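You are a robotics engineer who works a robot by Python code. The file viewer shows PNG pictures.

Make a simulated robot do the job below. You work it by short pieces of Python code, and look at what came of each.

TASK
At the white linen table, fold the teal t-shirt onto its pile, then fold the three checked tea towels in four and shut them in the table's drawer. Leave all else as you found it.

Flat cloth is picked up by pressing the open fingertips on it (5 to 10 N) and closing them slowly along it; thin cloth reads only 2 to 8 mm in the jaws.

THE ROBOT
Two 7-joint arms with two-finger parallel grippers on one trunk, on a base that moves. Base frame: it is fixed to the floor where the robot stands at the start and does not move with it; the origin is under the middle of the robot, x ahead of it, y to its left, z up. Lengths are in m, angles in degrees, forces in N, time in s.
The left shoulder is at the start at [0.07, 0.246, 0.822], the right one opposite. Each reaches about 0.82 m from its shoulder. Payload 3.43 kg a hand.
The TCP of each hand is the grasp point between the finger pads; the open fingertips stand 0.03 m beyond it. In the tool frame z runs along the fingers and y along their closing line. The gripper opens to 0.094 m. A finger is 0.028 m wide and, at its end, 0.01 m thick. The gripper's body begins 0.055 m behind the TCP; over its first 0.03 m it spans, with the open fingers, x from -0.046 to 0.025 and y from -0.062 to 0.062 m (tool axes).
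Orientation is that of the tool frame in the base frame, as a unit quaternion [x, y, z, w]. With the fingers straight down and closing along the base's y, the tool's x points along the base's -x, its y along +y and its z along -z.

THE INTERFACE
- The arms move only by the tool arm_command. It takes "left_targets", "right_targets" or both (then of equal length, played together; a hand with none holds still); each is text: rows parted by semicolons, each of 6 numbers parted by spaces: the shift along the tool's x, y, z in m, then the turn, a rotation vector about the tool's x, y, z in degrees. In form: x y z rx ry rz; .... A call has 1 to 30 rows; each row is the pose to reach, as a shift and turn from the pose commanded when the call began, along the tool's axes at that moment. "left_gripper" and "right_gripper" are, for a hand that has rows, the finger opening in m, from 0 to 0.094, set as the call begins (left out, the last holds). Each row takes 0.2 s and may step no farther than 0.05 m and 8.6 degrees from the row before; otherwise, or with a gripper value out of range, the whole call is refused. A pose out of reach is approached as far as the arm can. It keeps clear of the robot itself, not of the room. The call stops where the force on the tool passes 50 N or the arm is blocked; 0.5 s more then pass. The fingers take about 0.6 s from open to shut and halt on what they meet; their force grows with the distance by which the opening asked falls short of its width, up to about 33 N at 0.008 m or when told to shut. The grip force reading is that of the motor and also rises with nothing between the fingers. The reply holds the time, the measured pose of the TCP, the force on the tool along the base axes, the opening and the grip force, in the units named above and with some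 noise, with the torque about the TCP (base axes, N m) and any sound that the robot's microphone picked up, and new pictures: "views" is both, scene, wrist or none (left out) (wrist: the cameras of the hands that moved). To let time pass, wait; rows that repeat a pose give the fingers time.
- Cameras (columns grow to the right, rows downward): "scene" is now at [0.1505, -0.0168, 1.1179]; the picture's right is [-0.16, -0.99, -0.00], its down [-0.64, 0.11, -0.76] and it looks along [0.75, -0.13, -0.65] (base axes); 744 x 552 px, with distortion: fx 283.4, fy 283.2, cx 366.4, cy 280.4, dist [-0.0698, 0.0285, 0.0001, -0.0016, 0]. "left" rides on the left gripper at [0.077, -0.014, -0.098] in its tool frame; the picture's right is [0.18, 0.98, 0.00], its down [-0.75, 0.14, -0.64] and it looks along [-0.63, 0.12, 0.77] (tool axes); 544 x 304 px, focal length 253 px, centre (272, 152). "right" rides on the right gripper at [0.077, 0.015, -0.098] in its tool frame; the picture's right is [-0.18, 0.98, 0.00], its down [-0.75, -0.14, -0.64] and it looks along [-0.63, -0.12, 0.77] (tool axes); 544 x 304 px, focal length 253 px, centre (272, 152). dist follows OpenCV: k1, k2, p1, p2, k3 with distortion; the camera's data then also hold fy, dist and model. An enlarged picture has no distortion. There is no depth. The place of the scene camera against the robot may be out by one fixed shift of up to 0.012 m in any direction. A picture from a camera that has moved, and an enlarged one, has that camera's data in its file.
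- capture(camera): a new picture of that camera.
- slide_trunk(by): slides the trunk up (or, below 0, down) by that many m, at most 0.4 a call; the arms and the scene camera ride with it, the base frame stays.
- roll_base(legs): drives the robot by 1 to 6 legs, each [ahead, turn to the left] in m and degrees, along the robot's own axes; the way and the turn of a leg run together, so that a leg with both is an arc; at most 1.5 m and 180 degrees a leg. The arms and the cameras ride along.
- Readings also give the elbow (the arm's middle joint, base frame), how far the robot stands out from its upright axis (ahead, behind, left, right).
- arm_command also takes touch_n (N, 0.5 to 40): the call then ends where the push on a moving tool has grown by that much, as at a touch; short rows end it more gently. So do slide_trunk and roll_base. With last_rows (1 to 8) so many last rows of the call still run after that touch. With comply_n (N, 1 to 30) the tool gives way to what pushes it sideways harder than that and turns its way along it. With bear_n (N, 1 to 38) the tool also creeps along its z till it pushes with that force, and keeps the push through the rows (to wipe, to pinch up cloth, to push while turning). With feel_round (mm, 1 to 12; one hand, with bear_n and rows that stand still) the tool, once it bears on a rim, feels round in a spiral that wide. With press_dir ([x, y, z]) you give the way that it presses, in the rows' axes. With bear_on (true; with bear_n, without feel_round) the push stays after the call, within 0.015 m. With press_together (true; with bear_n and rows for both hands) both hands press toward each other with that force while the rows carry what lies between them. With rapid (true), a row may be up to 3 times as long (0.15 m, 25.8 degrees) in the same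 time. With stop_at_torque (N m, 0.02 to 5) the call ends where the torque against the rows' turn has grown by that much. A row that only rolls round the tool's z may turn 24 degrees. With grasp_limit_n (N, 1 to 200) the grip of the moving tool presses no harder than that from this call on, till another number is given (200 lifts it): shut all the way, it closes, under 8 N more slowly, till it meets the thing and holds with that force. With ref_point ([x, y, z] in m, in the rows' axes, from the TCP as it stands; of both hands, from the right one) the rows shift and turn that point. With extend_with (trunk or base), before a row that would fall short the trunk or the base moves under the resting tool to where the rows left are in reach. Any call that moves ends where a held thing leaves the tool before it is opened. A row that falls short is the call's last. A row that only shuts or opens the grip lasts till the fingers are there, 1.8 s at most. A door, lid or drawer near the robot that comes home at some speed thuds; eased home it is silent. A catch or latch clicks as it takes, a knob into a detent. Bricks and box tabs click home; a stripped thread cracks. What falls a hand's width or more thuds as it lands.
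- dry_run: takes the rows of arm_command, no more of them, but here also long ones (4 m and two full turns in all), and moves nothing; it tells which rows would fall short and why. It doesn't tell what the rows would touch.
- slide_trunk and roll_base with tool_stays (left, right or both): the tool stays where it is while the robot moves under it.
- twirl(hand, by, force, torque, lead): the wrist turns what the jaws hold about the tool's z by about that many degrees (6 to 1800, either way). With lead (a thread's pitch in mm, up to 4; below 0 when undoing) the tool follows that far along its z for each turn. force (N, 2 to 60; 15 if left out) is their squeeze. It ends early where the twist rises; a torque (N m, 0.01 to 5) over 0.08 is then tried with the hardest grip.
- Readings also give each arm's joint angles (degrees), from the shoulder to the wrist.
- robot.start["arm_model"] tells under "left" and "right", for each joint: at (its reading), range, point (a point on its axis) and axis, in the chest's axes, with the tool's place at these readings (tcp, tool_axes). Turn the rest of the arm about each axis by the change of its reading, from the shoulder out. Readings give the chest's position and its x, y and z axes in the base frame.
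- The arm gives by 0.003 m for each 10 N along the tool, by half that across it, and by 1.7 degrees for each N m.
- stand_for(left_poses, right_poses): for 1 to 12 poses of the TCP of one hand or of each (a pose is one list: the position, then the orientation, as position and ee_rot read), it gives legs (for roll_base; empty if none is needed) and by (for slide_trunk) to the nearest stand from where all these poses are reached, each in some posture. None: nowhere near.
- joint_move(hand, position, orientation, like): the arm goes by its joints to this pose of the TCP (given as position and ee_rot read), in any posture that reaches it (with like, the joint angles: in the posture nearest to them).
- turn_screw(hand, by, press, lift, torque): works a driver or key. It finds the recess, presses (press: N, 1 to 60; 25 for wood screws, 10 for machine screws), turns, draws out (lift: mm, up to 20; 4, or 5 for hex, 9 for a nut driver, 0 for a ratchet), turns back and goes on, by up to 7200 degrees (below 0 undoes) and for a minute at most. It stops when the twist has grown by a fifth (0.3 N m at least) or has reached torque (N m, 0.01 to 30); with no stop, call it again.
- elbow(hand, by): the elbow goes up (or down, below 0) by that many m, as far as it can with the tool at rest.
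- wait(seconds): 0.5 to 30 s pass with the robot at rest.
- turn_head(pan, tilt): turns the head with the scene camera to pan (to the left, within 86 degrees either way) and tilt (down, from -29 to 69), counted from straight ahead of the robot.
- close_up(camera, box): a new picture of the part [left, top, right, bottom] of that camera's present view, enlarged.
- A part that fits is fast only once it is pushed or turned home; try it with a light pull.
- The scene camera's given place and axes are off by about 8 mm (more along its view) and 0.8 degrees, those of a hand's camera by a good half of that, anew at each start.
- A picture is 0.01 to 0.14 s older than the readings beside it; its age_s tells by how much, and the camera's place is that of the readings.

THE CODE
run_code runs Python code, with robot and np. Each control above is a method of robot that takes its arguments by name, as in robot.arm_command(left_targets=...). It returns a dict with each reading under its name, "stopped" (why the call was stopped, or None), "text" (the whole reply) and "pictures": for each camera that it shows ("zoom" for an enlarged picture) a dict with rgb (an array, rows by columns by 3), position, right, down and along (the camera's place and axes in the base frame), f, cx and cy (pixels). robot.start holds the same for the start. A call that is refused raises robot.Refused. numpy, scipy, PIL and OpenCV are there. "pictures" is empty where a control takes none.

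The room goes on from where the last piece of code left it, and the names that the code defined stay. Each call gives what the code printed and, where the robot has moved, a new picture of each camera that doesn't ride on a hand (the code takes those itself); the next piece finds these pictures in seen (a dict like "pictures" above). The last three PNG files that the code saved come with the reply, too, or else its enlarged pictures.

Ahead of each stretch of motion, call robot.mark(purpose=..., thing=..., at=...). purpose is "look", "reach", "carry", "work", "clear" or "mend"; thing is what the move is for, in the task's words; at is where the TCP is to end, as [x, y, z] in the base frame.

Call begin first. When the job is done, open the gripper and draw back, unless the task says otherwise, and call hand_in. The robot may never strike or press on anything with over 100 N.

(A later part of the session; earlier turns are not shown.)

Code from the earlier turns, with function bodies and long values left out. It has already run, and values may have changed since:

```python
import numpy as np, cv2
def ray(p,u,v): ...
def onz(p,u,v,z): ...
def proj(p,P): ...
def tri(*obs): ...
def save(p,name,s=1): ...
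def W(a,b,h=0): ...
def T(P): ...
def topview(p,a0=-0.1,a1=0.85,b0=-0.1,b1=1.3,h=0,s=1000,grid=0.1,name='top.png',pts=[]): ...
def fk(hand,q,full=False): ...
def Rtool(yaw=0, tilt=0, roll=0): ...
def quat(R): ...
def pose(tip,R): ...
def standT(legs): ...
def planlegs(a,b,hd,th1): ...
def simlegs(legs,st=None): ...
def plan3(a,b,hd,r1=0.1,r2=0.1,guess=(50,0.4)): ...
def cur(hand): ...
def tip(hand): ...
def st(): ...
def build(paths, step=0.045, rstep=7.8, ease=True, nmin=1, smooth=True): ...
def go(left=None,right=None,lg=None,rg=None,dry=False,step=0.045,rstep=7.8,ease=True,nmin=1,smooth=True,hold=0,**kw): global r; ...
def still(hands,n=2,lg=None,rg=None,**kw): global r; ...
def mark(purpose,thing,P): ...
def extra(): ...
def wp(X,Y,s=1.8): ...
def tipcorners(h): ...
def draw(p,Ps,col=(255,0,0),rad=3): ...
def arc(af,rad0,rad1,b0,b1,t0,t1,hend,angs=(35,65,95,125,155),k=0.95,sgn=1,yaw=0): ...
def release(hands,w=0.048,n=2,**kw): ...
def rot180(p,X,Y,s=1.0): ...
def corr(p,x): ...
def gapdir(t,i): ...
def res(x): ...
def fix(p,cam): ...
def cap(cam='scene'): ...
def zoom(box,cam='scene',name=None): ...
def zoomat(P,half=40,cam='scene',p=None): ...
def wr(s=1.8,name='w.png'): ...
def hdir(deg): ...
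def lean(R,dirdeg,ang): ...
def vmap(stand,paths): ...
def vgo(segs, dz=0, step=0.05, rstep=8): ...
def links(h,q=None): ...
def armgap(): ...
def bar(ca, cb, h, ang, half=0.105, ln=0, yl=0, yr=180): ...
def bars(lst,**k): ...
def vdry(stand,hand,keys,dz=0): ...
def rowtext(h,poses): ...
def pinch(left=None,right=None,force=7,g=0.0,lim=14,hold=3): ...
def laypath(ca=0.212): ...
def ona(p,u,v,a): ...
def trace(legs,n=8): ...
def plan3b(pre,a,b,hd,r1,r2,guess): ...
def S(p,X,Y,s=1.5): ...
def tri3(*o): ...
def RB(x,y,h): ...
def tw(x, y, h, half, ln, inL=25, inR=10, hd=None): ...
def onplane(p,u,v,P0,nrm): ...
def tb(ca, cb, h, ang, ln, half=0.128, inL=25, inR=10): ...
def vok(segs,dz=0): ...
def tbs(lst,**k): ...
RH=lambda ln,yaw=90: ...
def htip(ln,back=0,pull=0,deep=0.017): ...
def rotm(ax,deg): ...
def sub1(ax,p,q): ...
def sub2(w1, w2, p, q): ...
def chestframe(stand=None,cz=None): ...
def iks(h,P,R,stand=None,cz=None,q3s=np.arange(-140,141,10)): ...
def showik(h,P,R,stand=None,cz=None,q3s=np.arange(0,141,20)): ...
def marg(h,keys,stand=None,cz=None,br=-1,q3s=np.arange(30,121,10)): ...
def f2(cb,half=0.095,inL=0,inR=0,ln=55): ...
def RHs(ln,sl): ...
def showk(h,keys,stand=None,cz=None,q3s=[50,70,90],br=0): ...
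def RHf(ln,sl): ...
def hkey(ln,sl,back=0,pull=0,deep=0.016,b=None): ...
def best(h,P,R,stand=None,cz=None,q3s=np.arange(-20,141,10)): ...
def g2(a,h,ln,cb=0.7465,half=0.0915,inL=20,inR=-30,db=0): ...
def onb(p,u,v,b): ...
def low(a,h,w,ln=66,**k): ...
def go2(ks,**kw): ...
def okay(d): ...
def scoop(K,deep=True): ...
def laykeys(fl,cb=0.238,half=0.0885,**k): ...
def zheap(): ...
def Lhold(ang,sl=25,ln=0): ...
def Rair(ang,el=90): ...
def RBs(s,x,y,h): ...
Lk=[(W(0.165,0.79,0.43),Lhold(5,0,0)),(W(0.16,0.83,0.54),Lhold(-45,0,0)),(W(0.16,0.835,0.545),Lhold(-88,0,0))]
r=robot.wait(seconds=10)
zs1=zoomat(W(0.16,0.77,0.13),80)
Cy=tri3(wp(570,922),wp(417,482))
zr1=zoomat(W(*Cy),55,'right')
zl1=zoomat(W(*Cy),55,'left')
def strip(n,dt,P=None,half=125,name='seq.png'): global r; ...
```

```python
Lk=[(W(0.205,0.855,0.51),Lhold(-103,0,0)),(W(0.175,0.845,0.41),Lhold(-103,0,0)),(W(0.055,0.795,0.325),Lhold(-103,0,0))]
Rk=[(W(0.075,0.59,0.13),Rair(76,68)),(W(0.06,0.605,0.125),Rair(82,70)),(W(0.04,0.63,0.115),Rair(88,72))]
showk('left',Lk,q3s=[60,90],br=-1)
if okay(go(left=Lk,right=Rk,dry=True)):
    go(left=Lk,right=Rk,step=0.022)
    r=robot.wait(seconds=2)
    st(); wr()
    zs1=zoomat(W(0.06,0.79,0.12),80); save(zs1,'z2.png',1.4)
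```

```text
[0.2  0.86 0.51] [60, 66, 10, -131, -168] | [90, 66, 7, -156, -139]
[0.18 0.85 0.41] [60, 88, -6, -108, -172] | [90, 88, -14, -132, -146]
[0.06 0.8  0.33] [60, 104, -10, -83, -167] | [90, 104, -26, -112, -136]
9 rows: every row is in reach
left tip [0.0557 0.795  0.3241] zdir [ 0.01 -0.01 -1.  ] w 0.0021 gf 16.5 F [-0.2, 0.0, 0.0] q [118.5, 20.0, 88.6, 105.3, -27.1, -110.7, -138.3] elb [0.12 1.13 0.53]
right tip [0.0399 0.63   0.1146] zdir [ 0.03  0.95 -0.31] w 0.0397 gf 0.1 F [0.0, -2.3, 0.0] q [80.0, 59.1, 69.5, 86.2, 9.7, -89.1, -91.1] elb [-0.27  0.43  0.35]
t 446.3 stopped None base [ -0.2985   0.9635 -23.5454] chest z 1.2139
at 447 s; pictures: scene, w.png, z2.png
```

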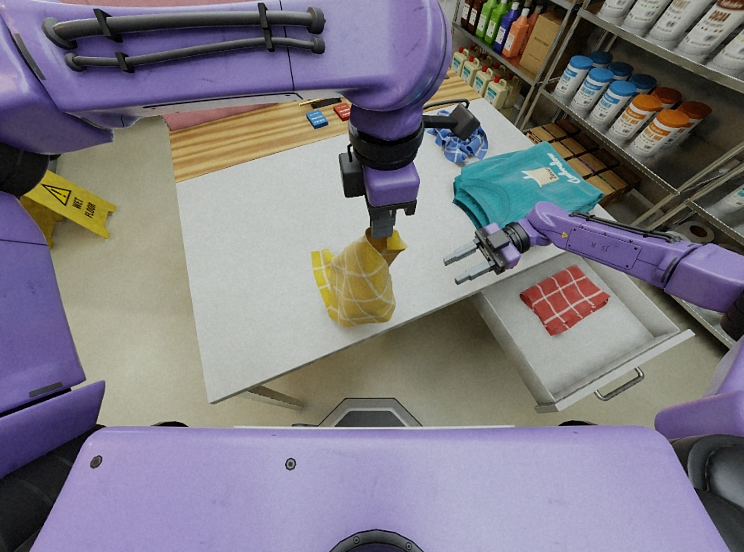

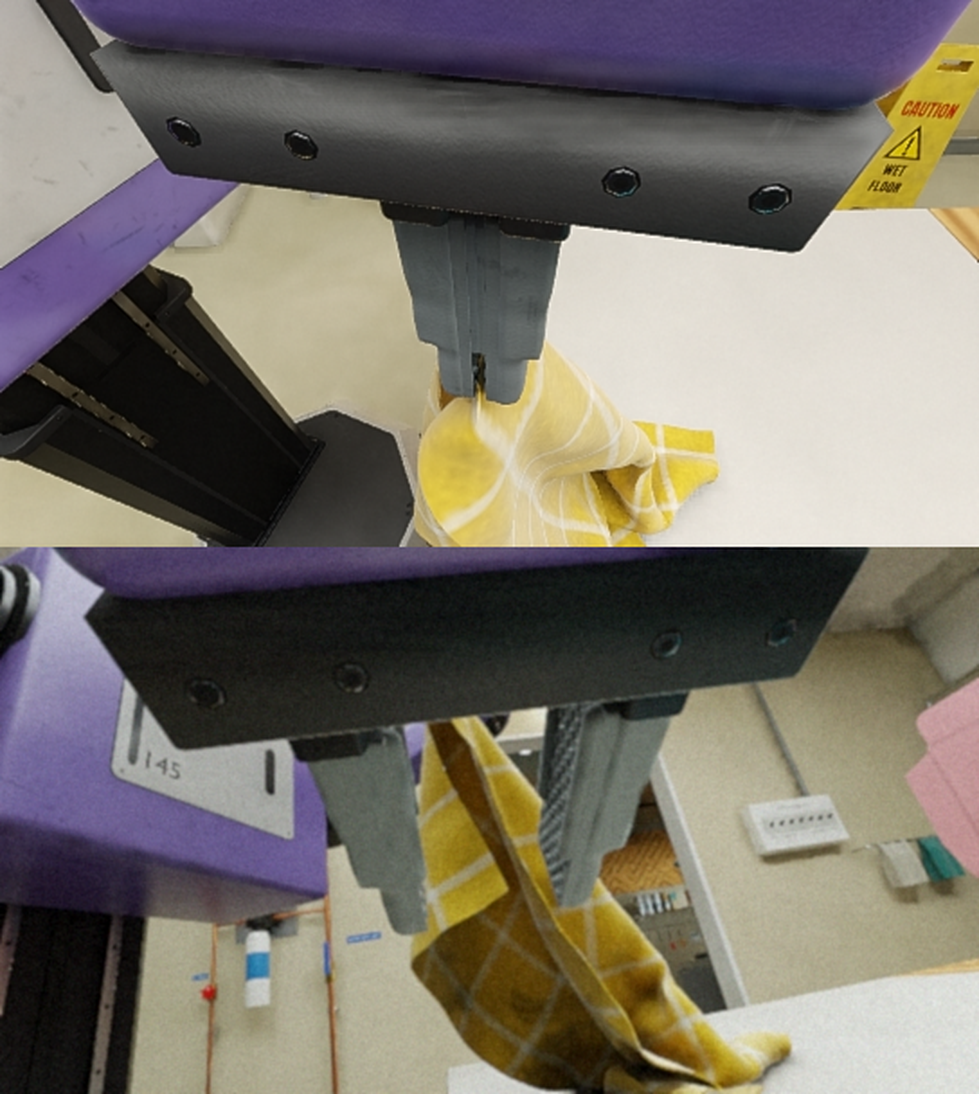

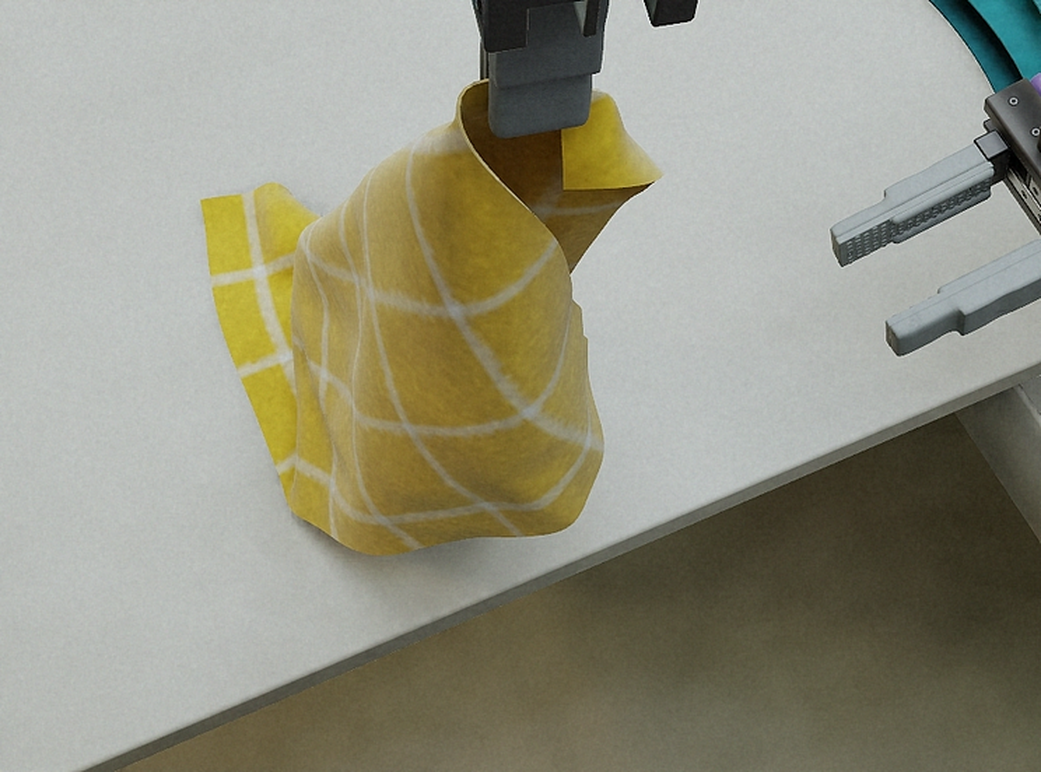

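```python
Lk=[(W(0.035,0.865,0.325),Lhold(-108,0,0)),(W(0.06,0.945,0.325),Lhold(-115,0,0)),(W(0.115,1.0,0.325),Lhold(-120,0,0))]
Rk=[(W(0.045,0.68,0.115),Rair(88,72)),(W(0.055,0.75,0.118),Rair(88,73)),(W(0.065,0.81,0.12),Rair(88,74))]
showk('left',Lk,q3s=[60,90],br=-1)
if okay(go(left=Lk,right=Rk,dry=True)):
    go(left=Lk,right=Rk,step=0.022)
    r=robot.wait(seconds=2)
    st(); wr()
    zs1=zoomat(W(0.11,0.93,0.12),80); save(zs1,'z2.png',1.4)
```

```text
[0.03 0.87 0.33] [60, 120, -12, -83, -169] | [90, 120, -23, -110, -139]
[0.06 0.94 0.33] [60, 130, -17, -95, -172] | [90, 130, -19, -116, -150]
[0.12 1.   0.33] [60, 130, -20, -109, -178] | [90, 130, -18, -126, -162]
7 rows: every row is in reach
left tip [0.1142 0.9991 0.3258] zdir [-0. -0. -1.] w 0.0021 gf 17.3 F [-0.1, 0.4, -0.5] q [116.8, 63.2, 92.8, 129.7, -18.0, -127.7, -161.1] elb [0.09 1.33 0.46]
right tip [0.0654 0.81   0.1198] zdir [ 0.03  0.96 -0.28] w 0.0397 gf 0.1 F [-0.8, -2.4, -0.1] q [77.6, 46.1, 70.9, 100.8, 0.4, -57.6, -94.7] elb [-0.21  0.45  0.34]
t 453.3 stopped None base [ -0.2985   0.9635 -23.5454] chest z 1.2137
at 454 s; pictures: scene, w.png, z2.png
```

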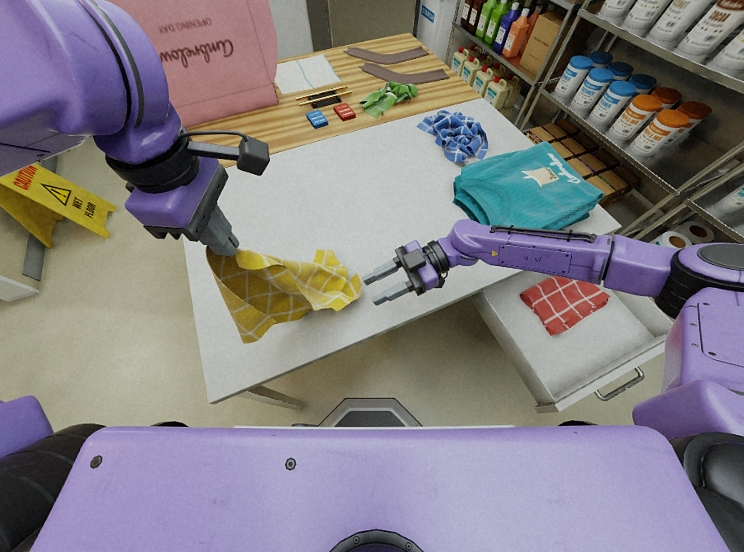

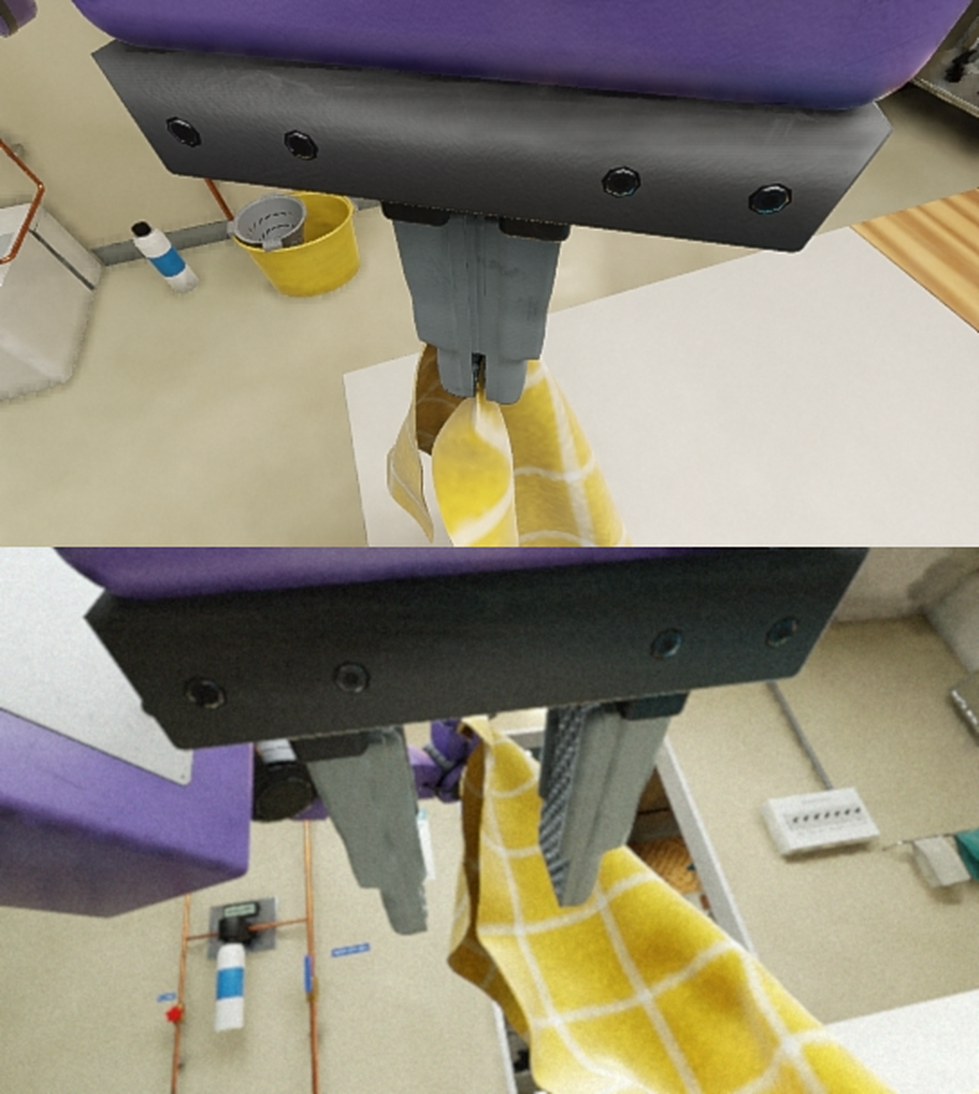

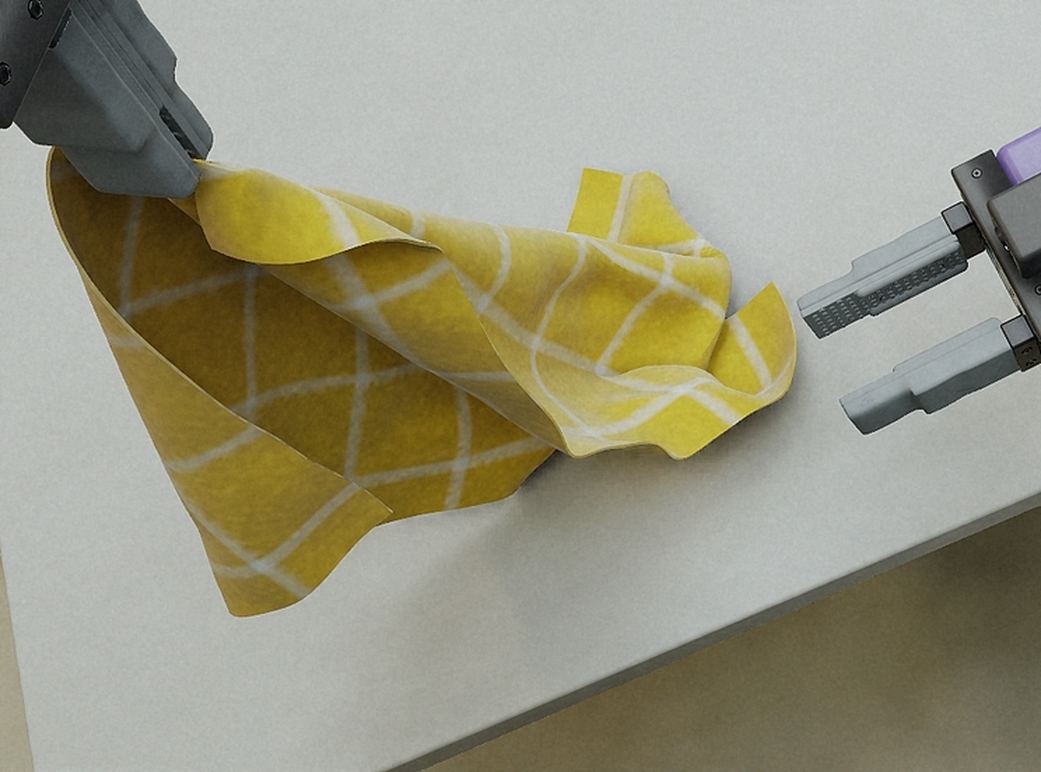

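```python
Cy=tri3(S(zs1,392,511,1.4),wp(433,541))
zr1=zoomat(W(*Cy),50,'right'); zl1=zoomat(W(*Cy)+[0,0,0.02],50,'left'); zs1=zoomat(W(*Cy),40)
save(np.concatenate([zl1['rgb'][::-1,::-1],zr1['rgb'][::-1,::-1]],0),'z.png',1.8); save(zs1,'z2.png',1.4)
```

```text
[0.0741 0.9953 0.1328] [0.0019 0.0019]
at 454 s; pictures: z.png, z2.png
```

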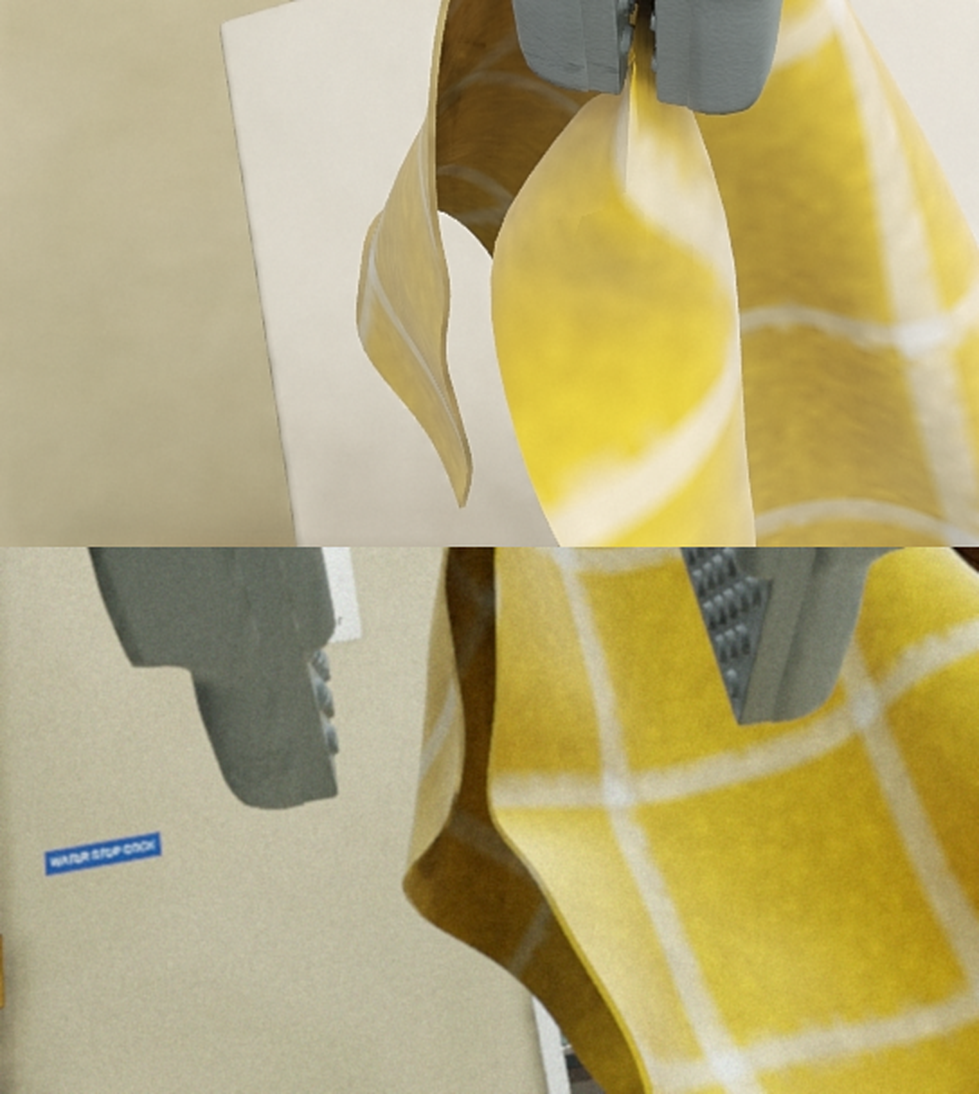

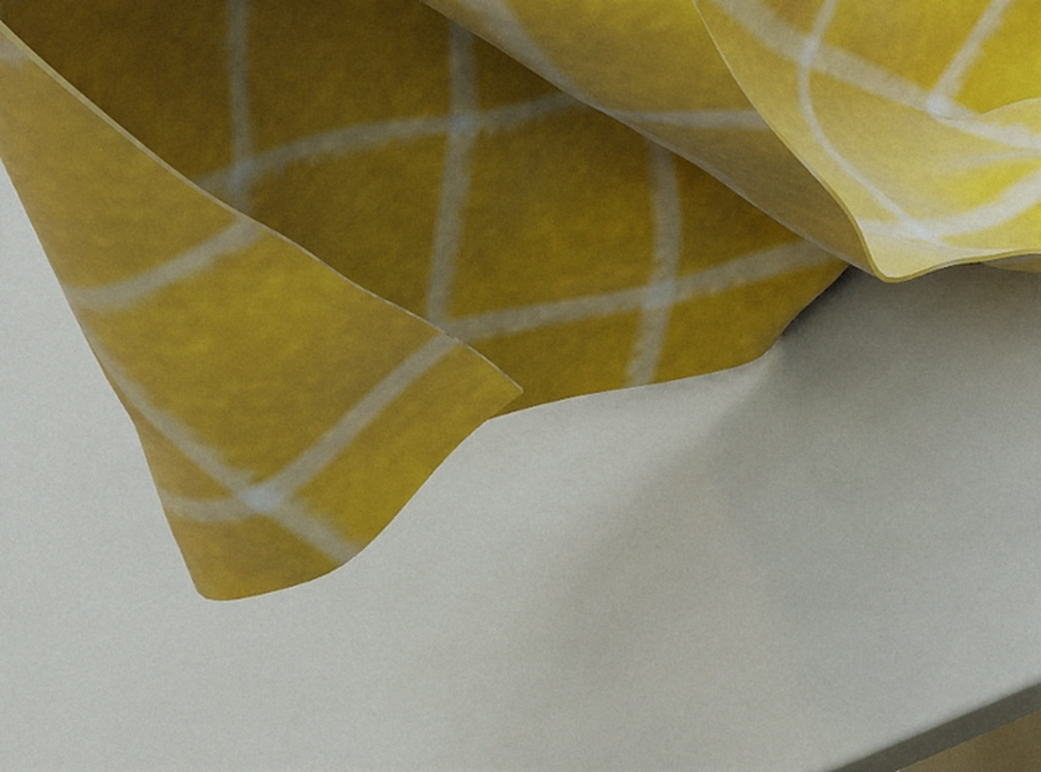

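```python
c0=tri3(S(zs1,522,391,1.4),rot180(zl1,462,505,1.8),rot180(zr1,458,797-547,1.8))
c1=tri3(S(zs1,449,338,1.4),rot180(zl1,457,420,1.8),rot180(zr1,458,685-547,1.8))
c2=tri3(S(zs1,258,498,1.4),rot180(zl1,373,272,1.8))
c3=tri3(S(zs1,347,558,1.4),rot180(zl1,361,340,1.8))
e1=tri3(S(zs1,885,280,1.4),rot180(zr1,492,815-547,1.8))
print(T(tip('left')))
```

```text
[0.0695 0.9976 0.1391] [0.0018 0.0014 0.0008]
[0.0738 1.0042 0.1672] [0.0027 0.0028 0.0004]
[0.0628 1.0444 0.1556] [0.0004 0.0004]
[0.0549 1.0388 0.1316] [0.0006 0.0006]
[0.0705 0.9234 0.1215] [0.0012 0.0012]
[0.1142 0.9991 0.3258]
at 454 s; pictures: none, as the robot has not moved
```

```python
Ra=Rair(63,80); zd_=Ra[:,2]
Pg=W(0.0695,1.020,0.151)
Rk=[(W(0.015,0.87,0.15),Rair(72,78)),(Pg-0.045*zd_,Ra)]
showk('right',Rk+[(Pg,Ra)],q3s=[60,90],br=-1)
if okay(go(right=Rk+[(Pg,Ra)],dry=True)):
    mark('reach','yellow checked tea towel, second corner',Pg)
    go(right=Rk,rg=0.038,step=0.03)
    st(); print(armgap())
    zr1=zoomat(W(*c0),75,'right'); zl1=zoomat(W(*c0)+[0,0,0.02],50,'left'); zs1=zoomat(W(*c0),40)
    save(np.concatenate([zl1['rgb'][::-1,::-1],zr1['rgb'][::-1,::-1]],0),'z.png',1.8); save(zs1,'z2.png',1.4)
```

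```text
[0.02 0.87 0.15] [60, 127, 18, -22, -129] | [90, 127, -29, -25, -87]
[0.05 0.98 0.16] [60, 125, 123, -23, 135] | [90, 125, -142, -10, 15]
[0.07 1.02 0.15] [60, 118, 130, -27, 135] | [90, 118, -149, -12, 23]
7 rows: every row is in reach
left tip [0.1147 0.999  0.3259] zdir [-0.01 -0.   -1.  ] w 0.0021 gf 16.4 F [0.1, 0.2, -0.3] q [116.7, 63.2, 92.8, 129.6, -18.1, -127.7, -161.1] elb [0.09 1.33 0.46]
right tip [0.0486 0.9805 0.1594] zdir [ 0.45  0.88 -0.17] w 0.0397 gf 0.0 F [-0.4, -2.5, -0.2] q [57.8, 36.4, 81.1, 125.2, -13.5, 8.3, -118.0] elb [-0.2   0.49  0.26]
t 456.7 stopped None base [ -0.2985   0.9636 -23.5454] chest z 1.2137
0.1431239850964837
at 457 s; pictures: scene, z.png, z2.png
```

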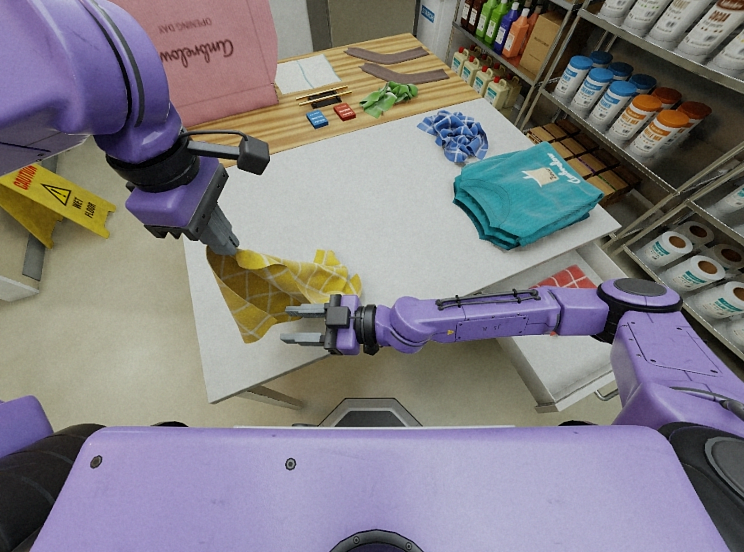

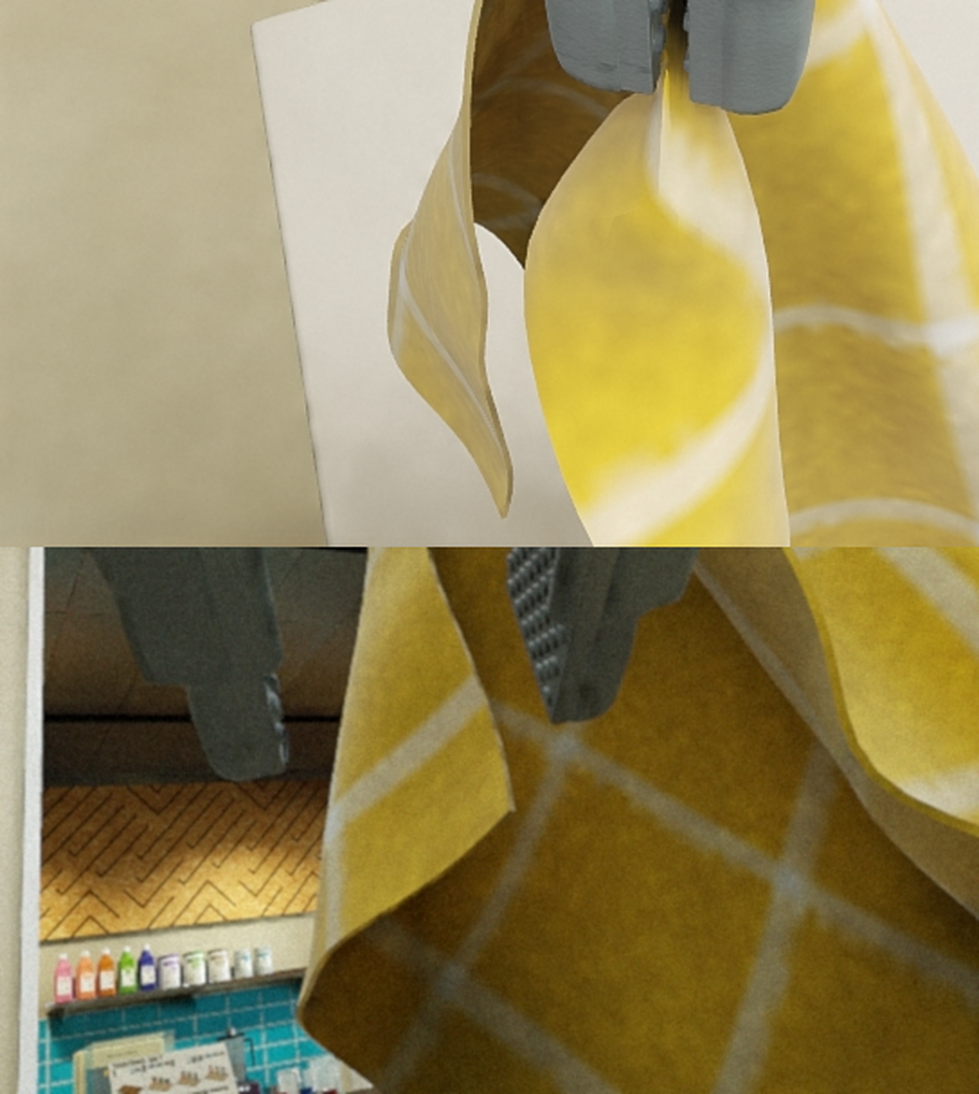

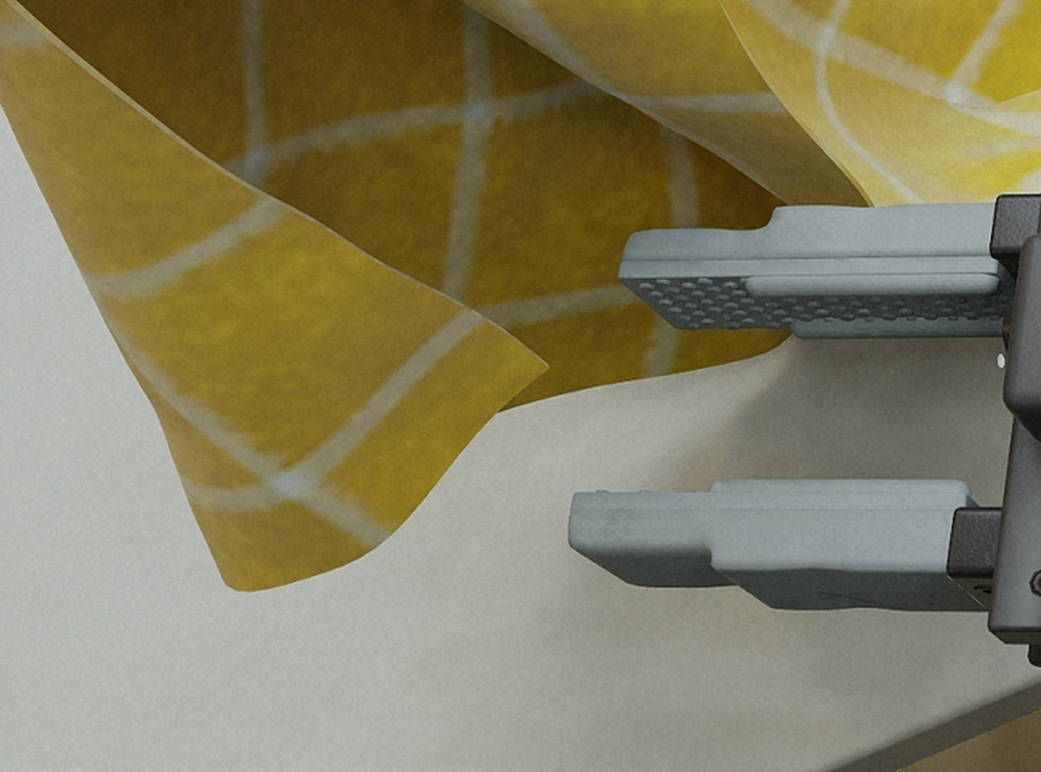

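```python
c0=tri3(S(zs1,548,367,1.4),rot180(zl1,504,518,1.8),rot180(zr1,514,810-547,1.8))
c1=tri3(S(zs1,476,315,1.4),rot180(zr1,481,686-547,1.8))
c3=tri3(S(zs1,382,538,1.4),rot180(zl1,392,350,1.8))
Rr_=cur('right')[1]
for c in (c0,c1,c3): print(np.round(Rr_.T@(W(*c)-tip('right')),4), np.round(Ra.T@(W(*c)-Pg),4))
```

```text
[0.0721 0.9943 0.1399] [0.0009 0.0019 0.0011]
[0.0763 0.9991 0.1653] [0.0001 0.0001]
[0.055  1.0352 0.1335] [0.0016 0.0016]
[ 0.0153 -0.0146  0.026 ] [ 0.0147 -0.0139 -0.0194]
[-0.0108 -0.0163  0.0277] [-0.0114 -0.0156 -0.0178]
[0.0167 0.0191 0.0553] [0.016  0.0199 0.0099]
at 457 s; pictures: none, as the robot has not moved
```

```python
Pg2=Pg-0.0035*Ra[:,1]+0.001*Ra[:,2]-0.001*Ra[:,0]
if okay(go(right=[(Pg2,Ra)],dry=True)):
    go(right=[(Pg2,Ra)],step=0.02)
    still(['right'],n=1,rg=0,grasp_limit_n=16)
    st()
    zr1=zoomat(tip('right'),60,'right'); zs1=zoomat(W(*c0),40)
    save(zr1['rgb'][::-1,::-1],'z.png',1.8); save(zs1,'z2.png',1.4)
```

```text
2 rows: every row is in reach
left tip [0.115  0.999  0.3259] zdir [-0. -0. -1.] w 0.0021 gf 16.8 F [-0.2, 0.4, -0.4] q [116.7, 63.2, 92.8, 129.6, -18.1, -127.7, -161.2] elb [0.09 1.33 0.46]
right tip [0.0737 1.0194 0.1511] zdir [ 0.45  0.88 -0.18] w 0.0021 gf 23.6 F [0.2, -2.0, -0.3] q [58.6, 26.4, 80.7, 117.5, -14.2, 11.1, -116.9] elb [-0.16  0.52  0.25]
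t 460.9 stopped None base [ -0.2985   0.9636 -23.5454] chest z 1.2137
at 461 s; pictures: scene, z.png, z2.png
```

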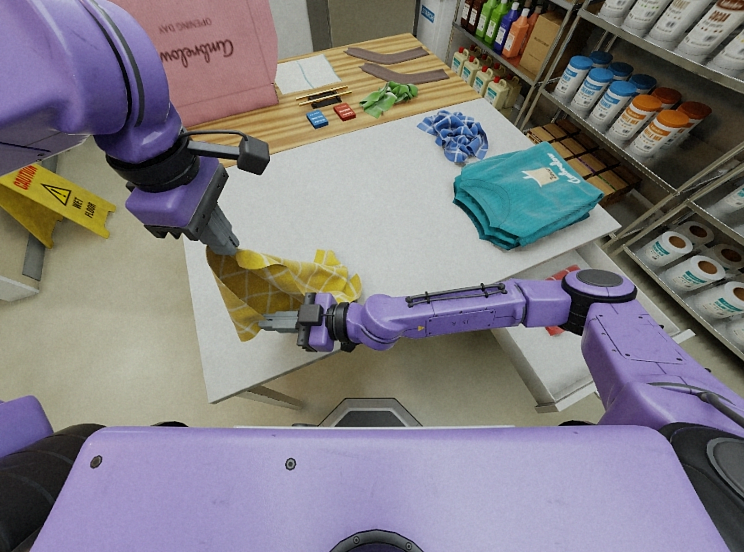

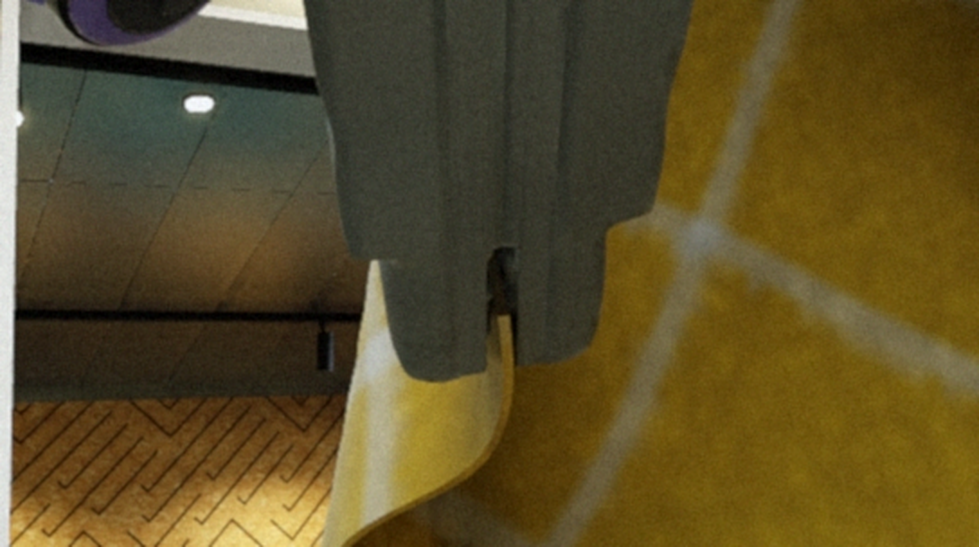

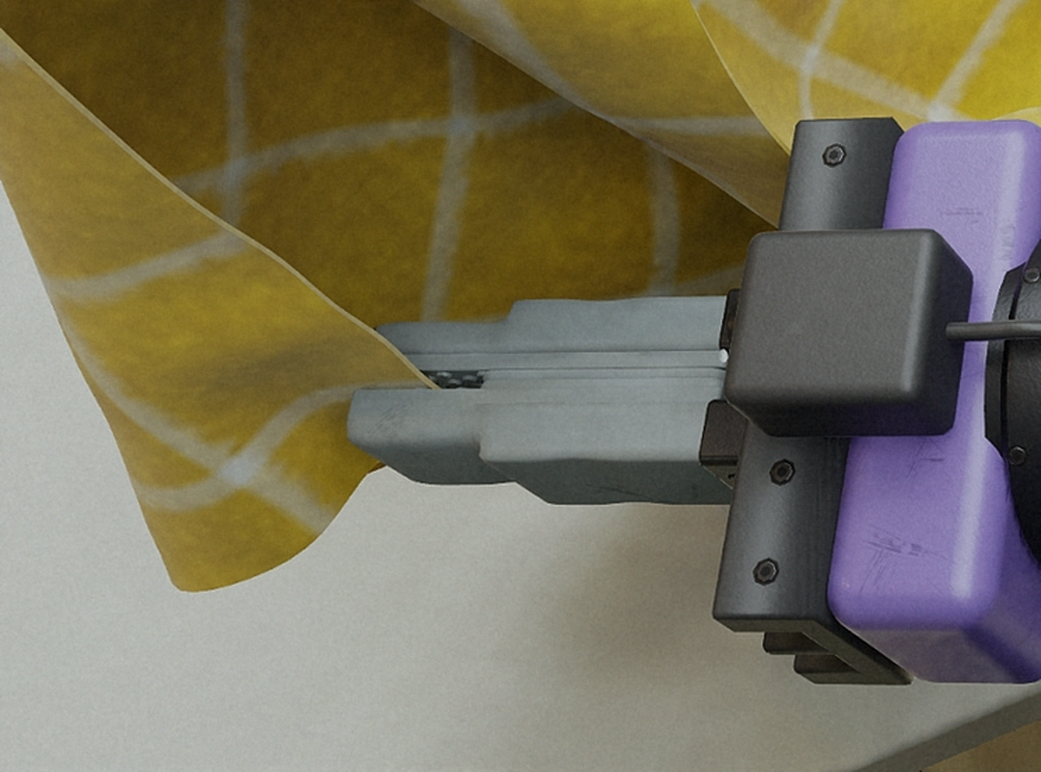

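```python
HY=0.118
def f1(ca,cb,h,ang,ln,inL=8,inR=-3,half=None): return tb(ca,cb,h,ang,ln,half=half or HY,inL=inL,inR=inR)
sp=[((W(0.135,0.985,0.37),Lhold(-95,0,0)),(W(0.065,0.95,0.195),Rair(76,76))),
    ((W(0.17,0.955,0.44),Lhold(-55,3,0)),(W(0.06,0.87,0.28),Rair(70,62))),
    ((W(0.215,0.915,0.50),Lhold(-10,10,8)),(W(0.05,0.80,0.41),Rair(42,30))),
    f1(0.135,0.84,0.50,15,15,12),f1(0.115,0.865,0.465,0,18,8)]
print([round(np.linalg.norm(k[0][0]-k[1][0]),3) for k in sp])
showk('right',[k[1] for k in sp],q3s=[60,80])
d=go2(sp,dry=True)
lay1=[f1(.115,.845,.425,0,18,6),f1(.115,.71,.335,0,24,5),f1(.115,.575,.225,0,33,5)]
d=go2(sp+lay1,dry=True)
```

```text
[np.float64(0.192), np.float64(0.212), np.float64(0.22), np.float64(0.236), np.float64(0.236)]
[0.06 0.95 0.19] [60, 120, 43, -17, -139] | [60, 120, -145, 17, 32] | [80, 120, -33, -16, -72] | [80, 120, 138, 16, 98]
[0.06 0.87 0.28] [60, 131, -21, -20, -55] | [60, 131, 148, 20, 114] | [80, 131, -49, -30, -27] | [80, 131, 114, 30, 136]
[0.05 0.8  0.41] [60, 122, -20, -63, 16] | [60, 122, 125, 63, 162] | [80, 122, -31, -75, 32] | [80, 122, 105, 75, 170]
[0.02 0.81 0.5 ] [80, 88, 12, -138, 86] | [80, 88, 86, 138, 161]
[-0.    0.86  0.46] [80, 89, 15, -133, 104] | [80, 89, 96, 133, -174]
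24 rows: every row is in reach
32 rows: every row is in reach
at 461 s; pictures: scene
```

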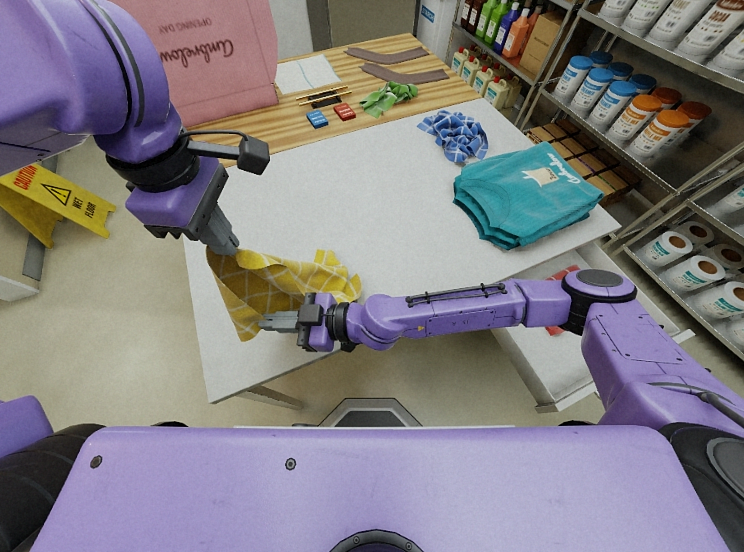

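```python
mark('work','yellow checked tea towel',sp[-1][1][0])
go2(sp,step=0.035)
r=robot.wait(seconds=1)
st(); print(armgap()); wr()
p=cap('scene'); save(p,'s.png',1.5)
```

```text
left tip [0.2315 0.864  0.4659] zdir [-0.14 -0.31 -0.94] w 0.0021 gf 16.4 F [-4.7, 2.0, 0.7] q [144.2, 30.9, 57.5, 77.6, 2.6, -107.1, -85.0] elb [0.07 1.21 0.6 ]
right tip [-0.0021  0.8644  0.4653] zdir [-0.05 -0.31 -0.95] w 0.0021 gf 16.2 F [4.9, -1.8, -0.2] q [166.3, -0.1, 68.7, 89.1, 20.1, -125.4, 89.7] elb [-0.25  0.7   0.67]
t 467.8 stopped None base [ -0.2985   0.9635 -23.5454] chest z 1.2141
0.12028908836794827
at 469 s; pictures: scene, w.png, s.png
```

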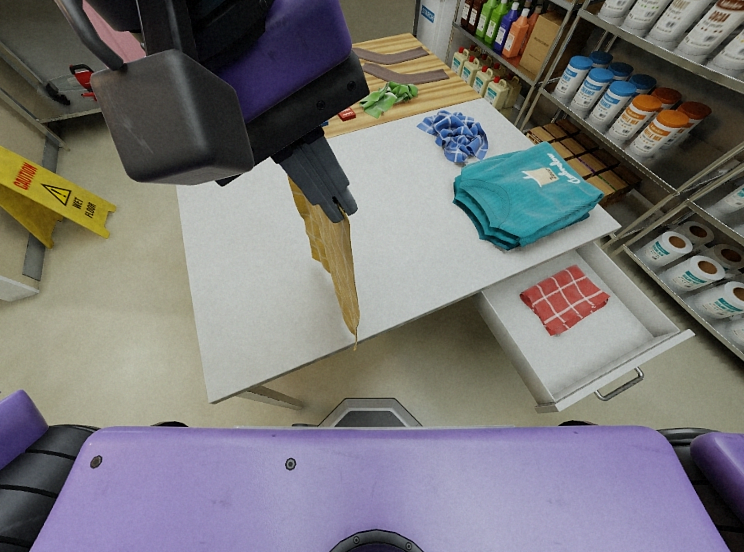

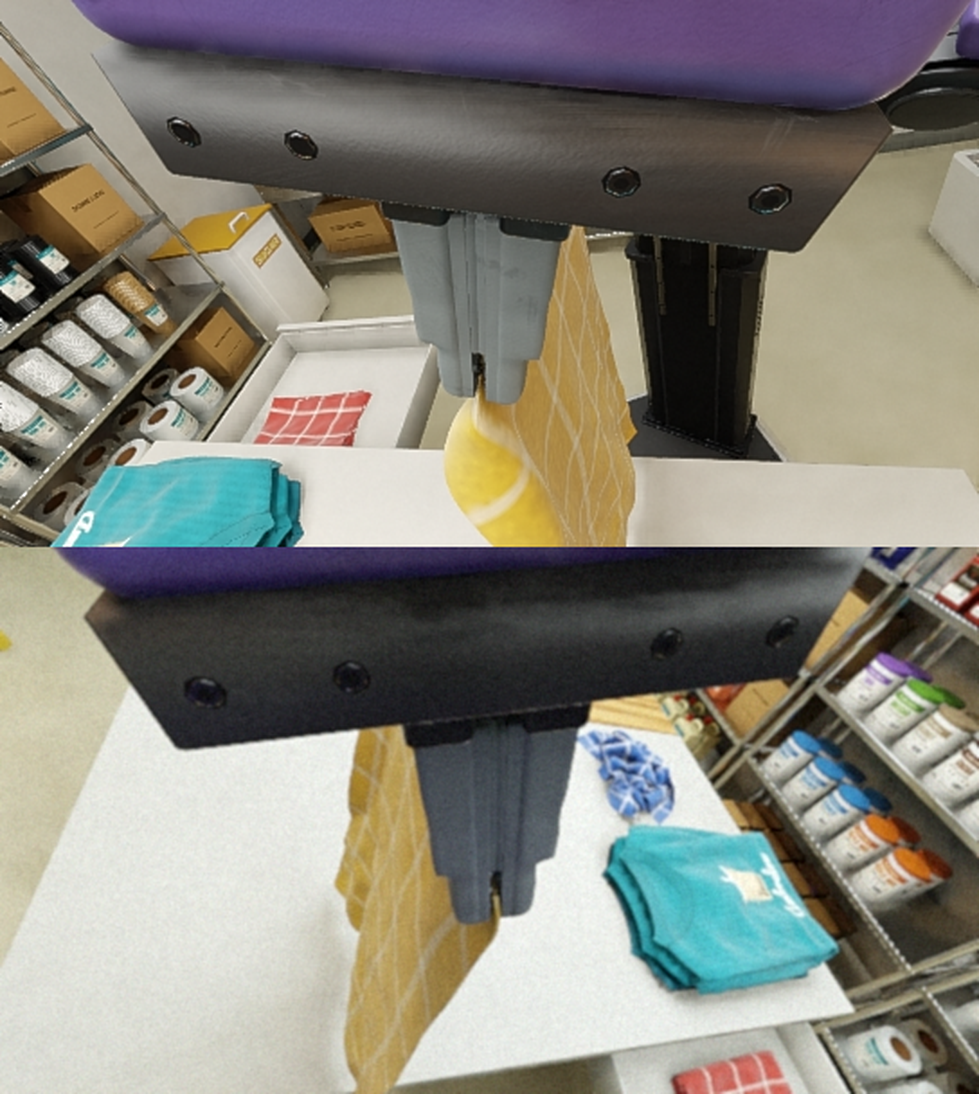

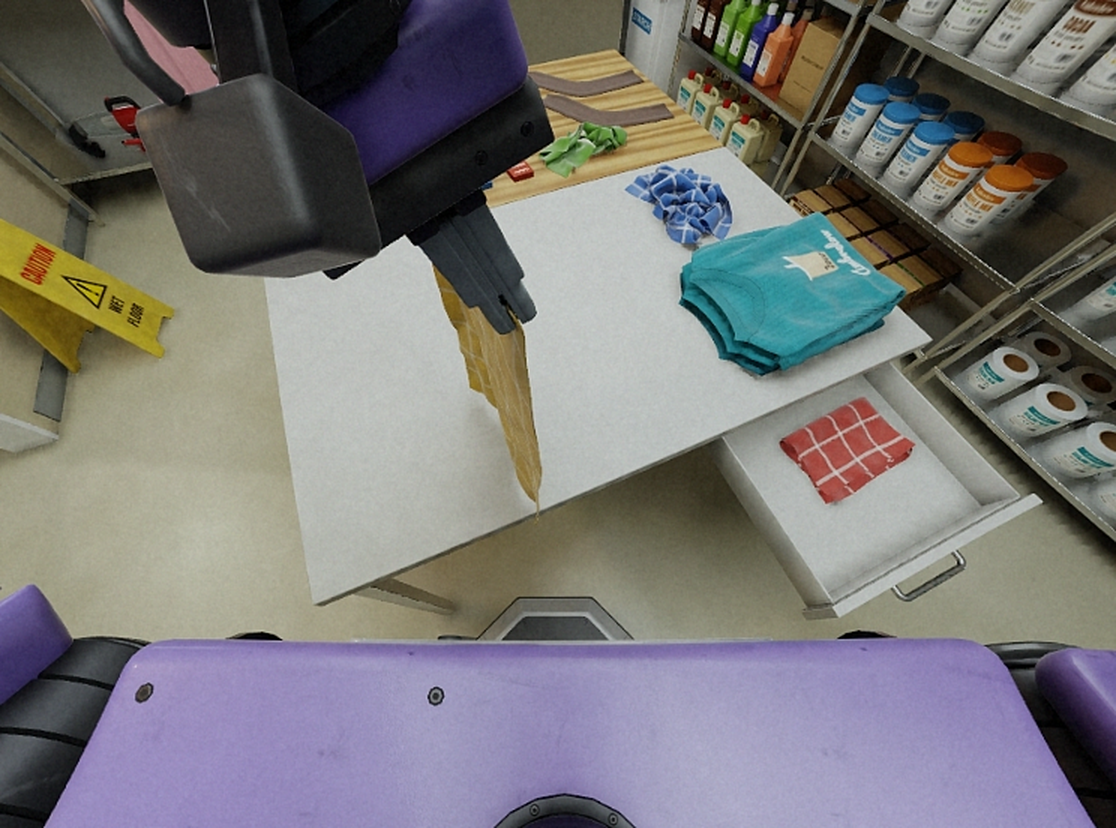

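```python
HY=0.1135
lay1=[f1(.111,.85,.432,0,18,6),f1(.111,.71,.335,0,24,5),f1(.111,.575,.225,0,33,5)]
if okay(go2(lay1,dry=True)):
    go2(lay1,step=0.03)
    st(); wr()
    z=zoomat(W(0.13,0.75,0.02),85); save(z,'z2.png',1.3)
    topview(z,-0.08,0.38,0.52,0.98,h=0.002,s=1800,grid=0.05)
```

```text
10 rows: every row is in reach
left tip [0.2255 0.5766 0.223 ] zdir [-0.09 -0.54 -0.84] w 0.0021 gf 16.8 F [0.0, 1.1, 0.7] q [107.0, -4.1, 60.8, 51.7, -23.0, -58.0, -103.2] elb [0.1  1.01 0.46]
right tip [-0.0037  0.5761  0.2222] zdir [-0.05 -0.54 -0.84] w 0.0019 gf 16.8 F [-0.4, -0.1, -0.2] q [138.4, 35.6, 46.0, 128.7, -50.0, -105.8, 87.3] elb [-0.23  0.5   0.56]
t 473.7 stopped None base [ -0.2985   0.9636 -23.4454] chest z 1.2143
at 474 s; pictures: scene, w.png, z2.png, top.png
```

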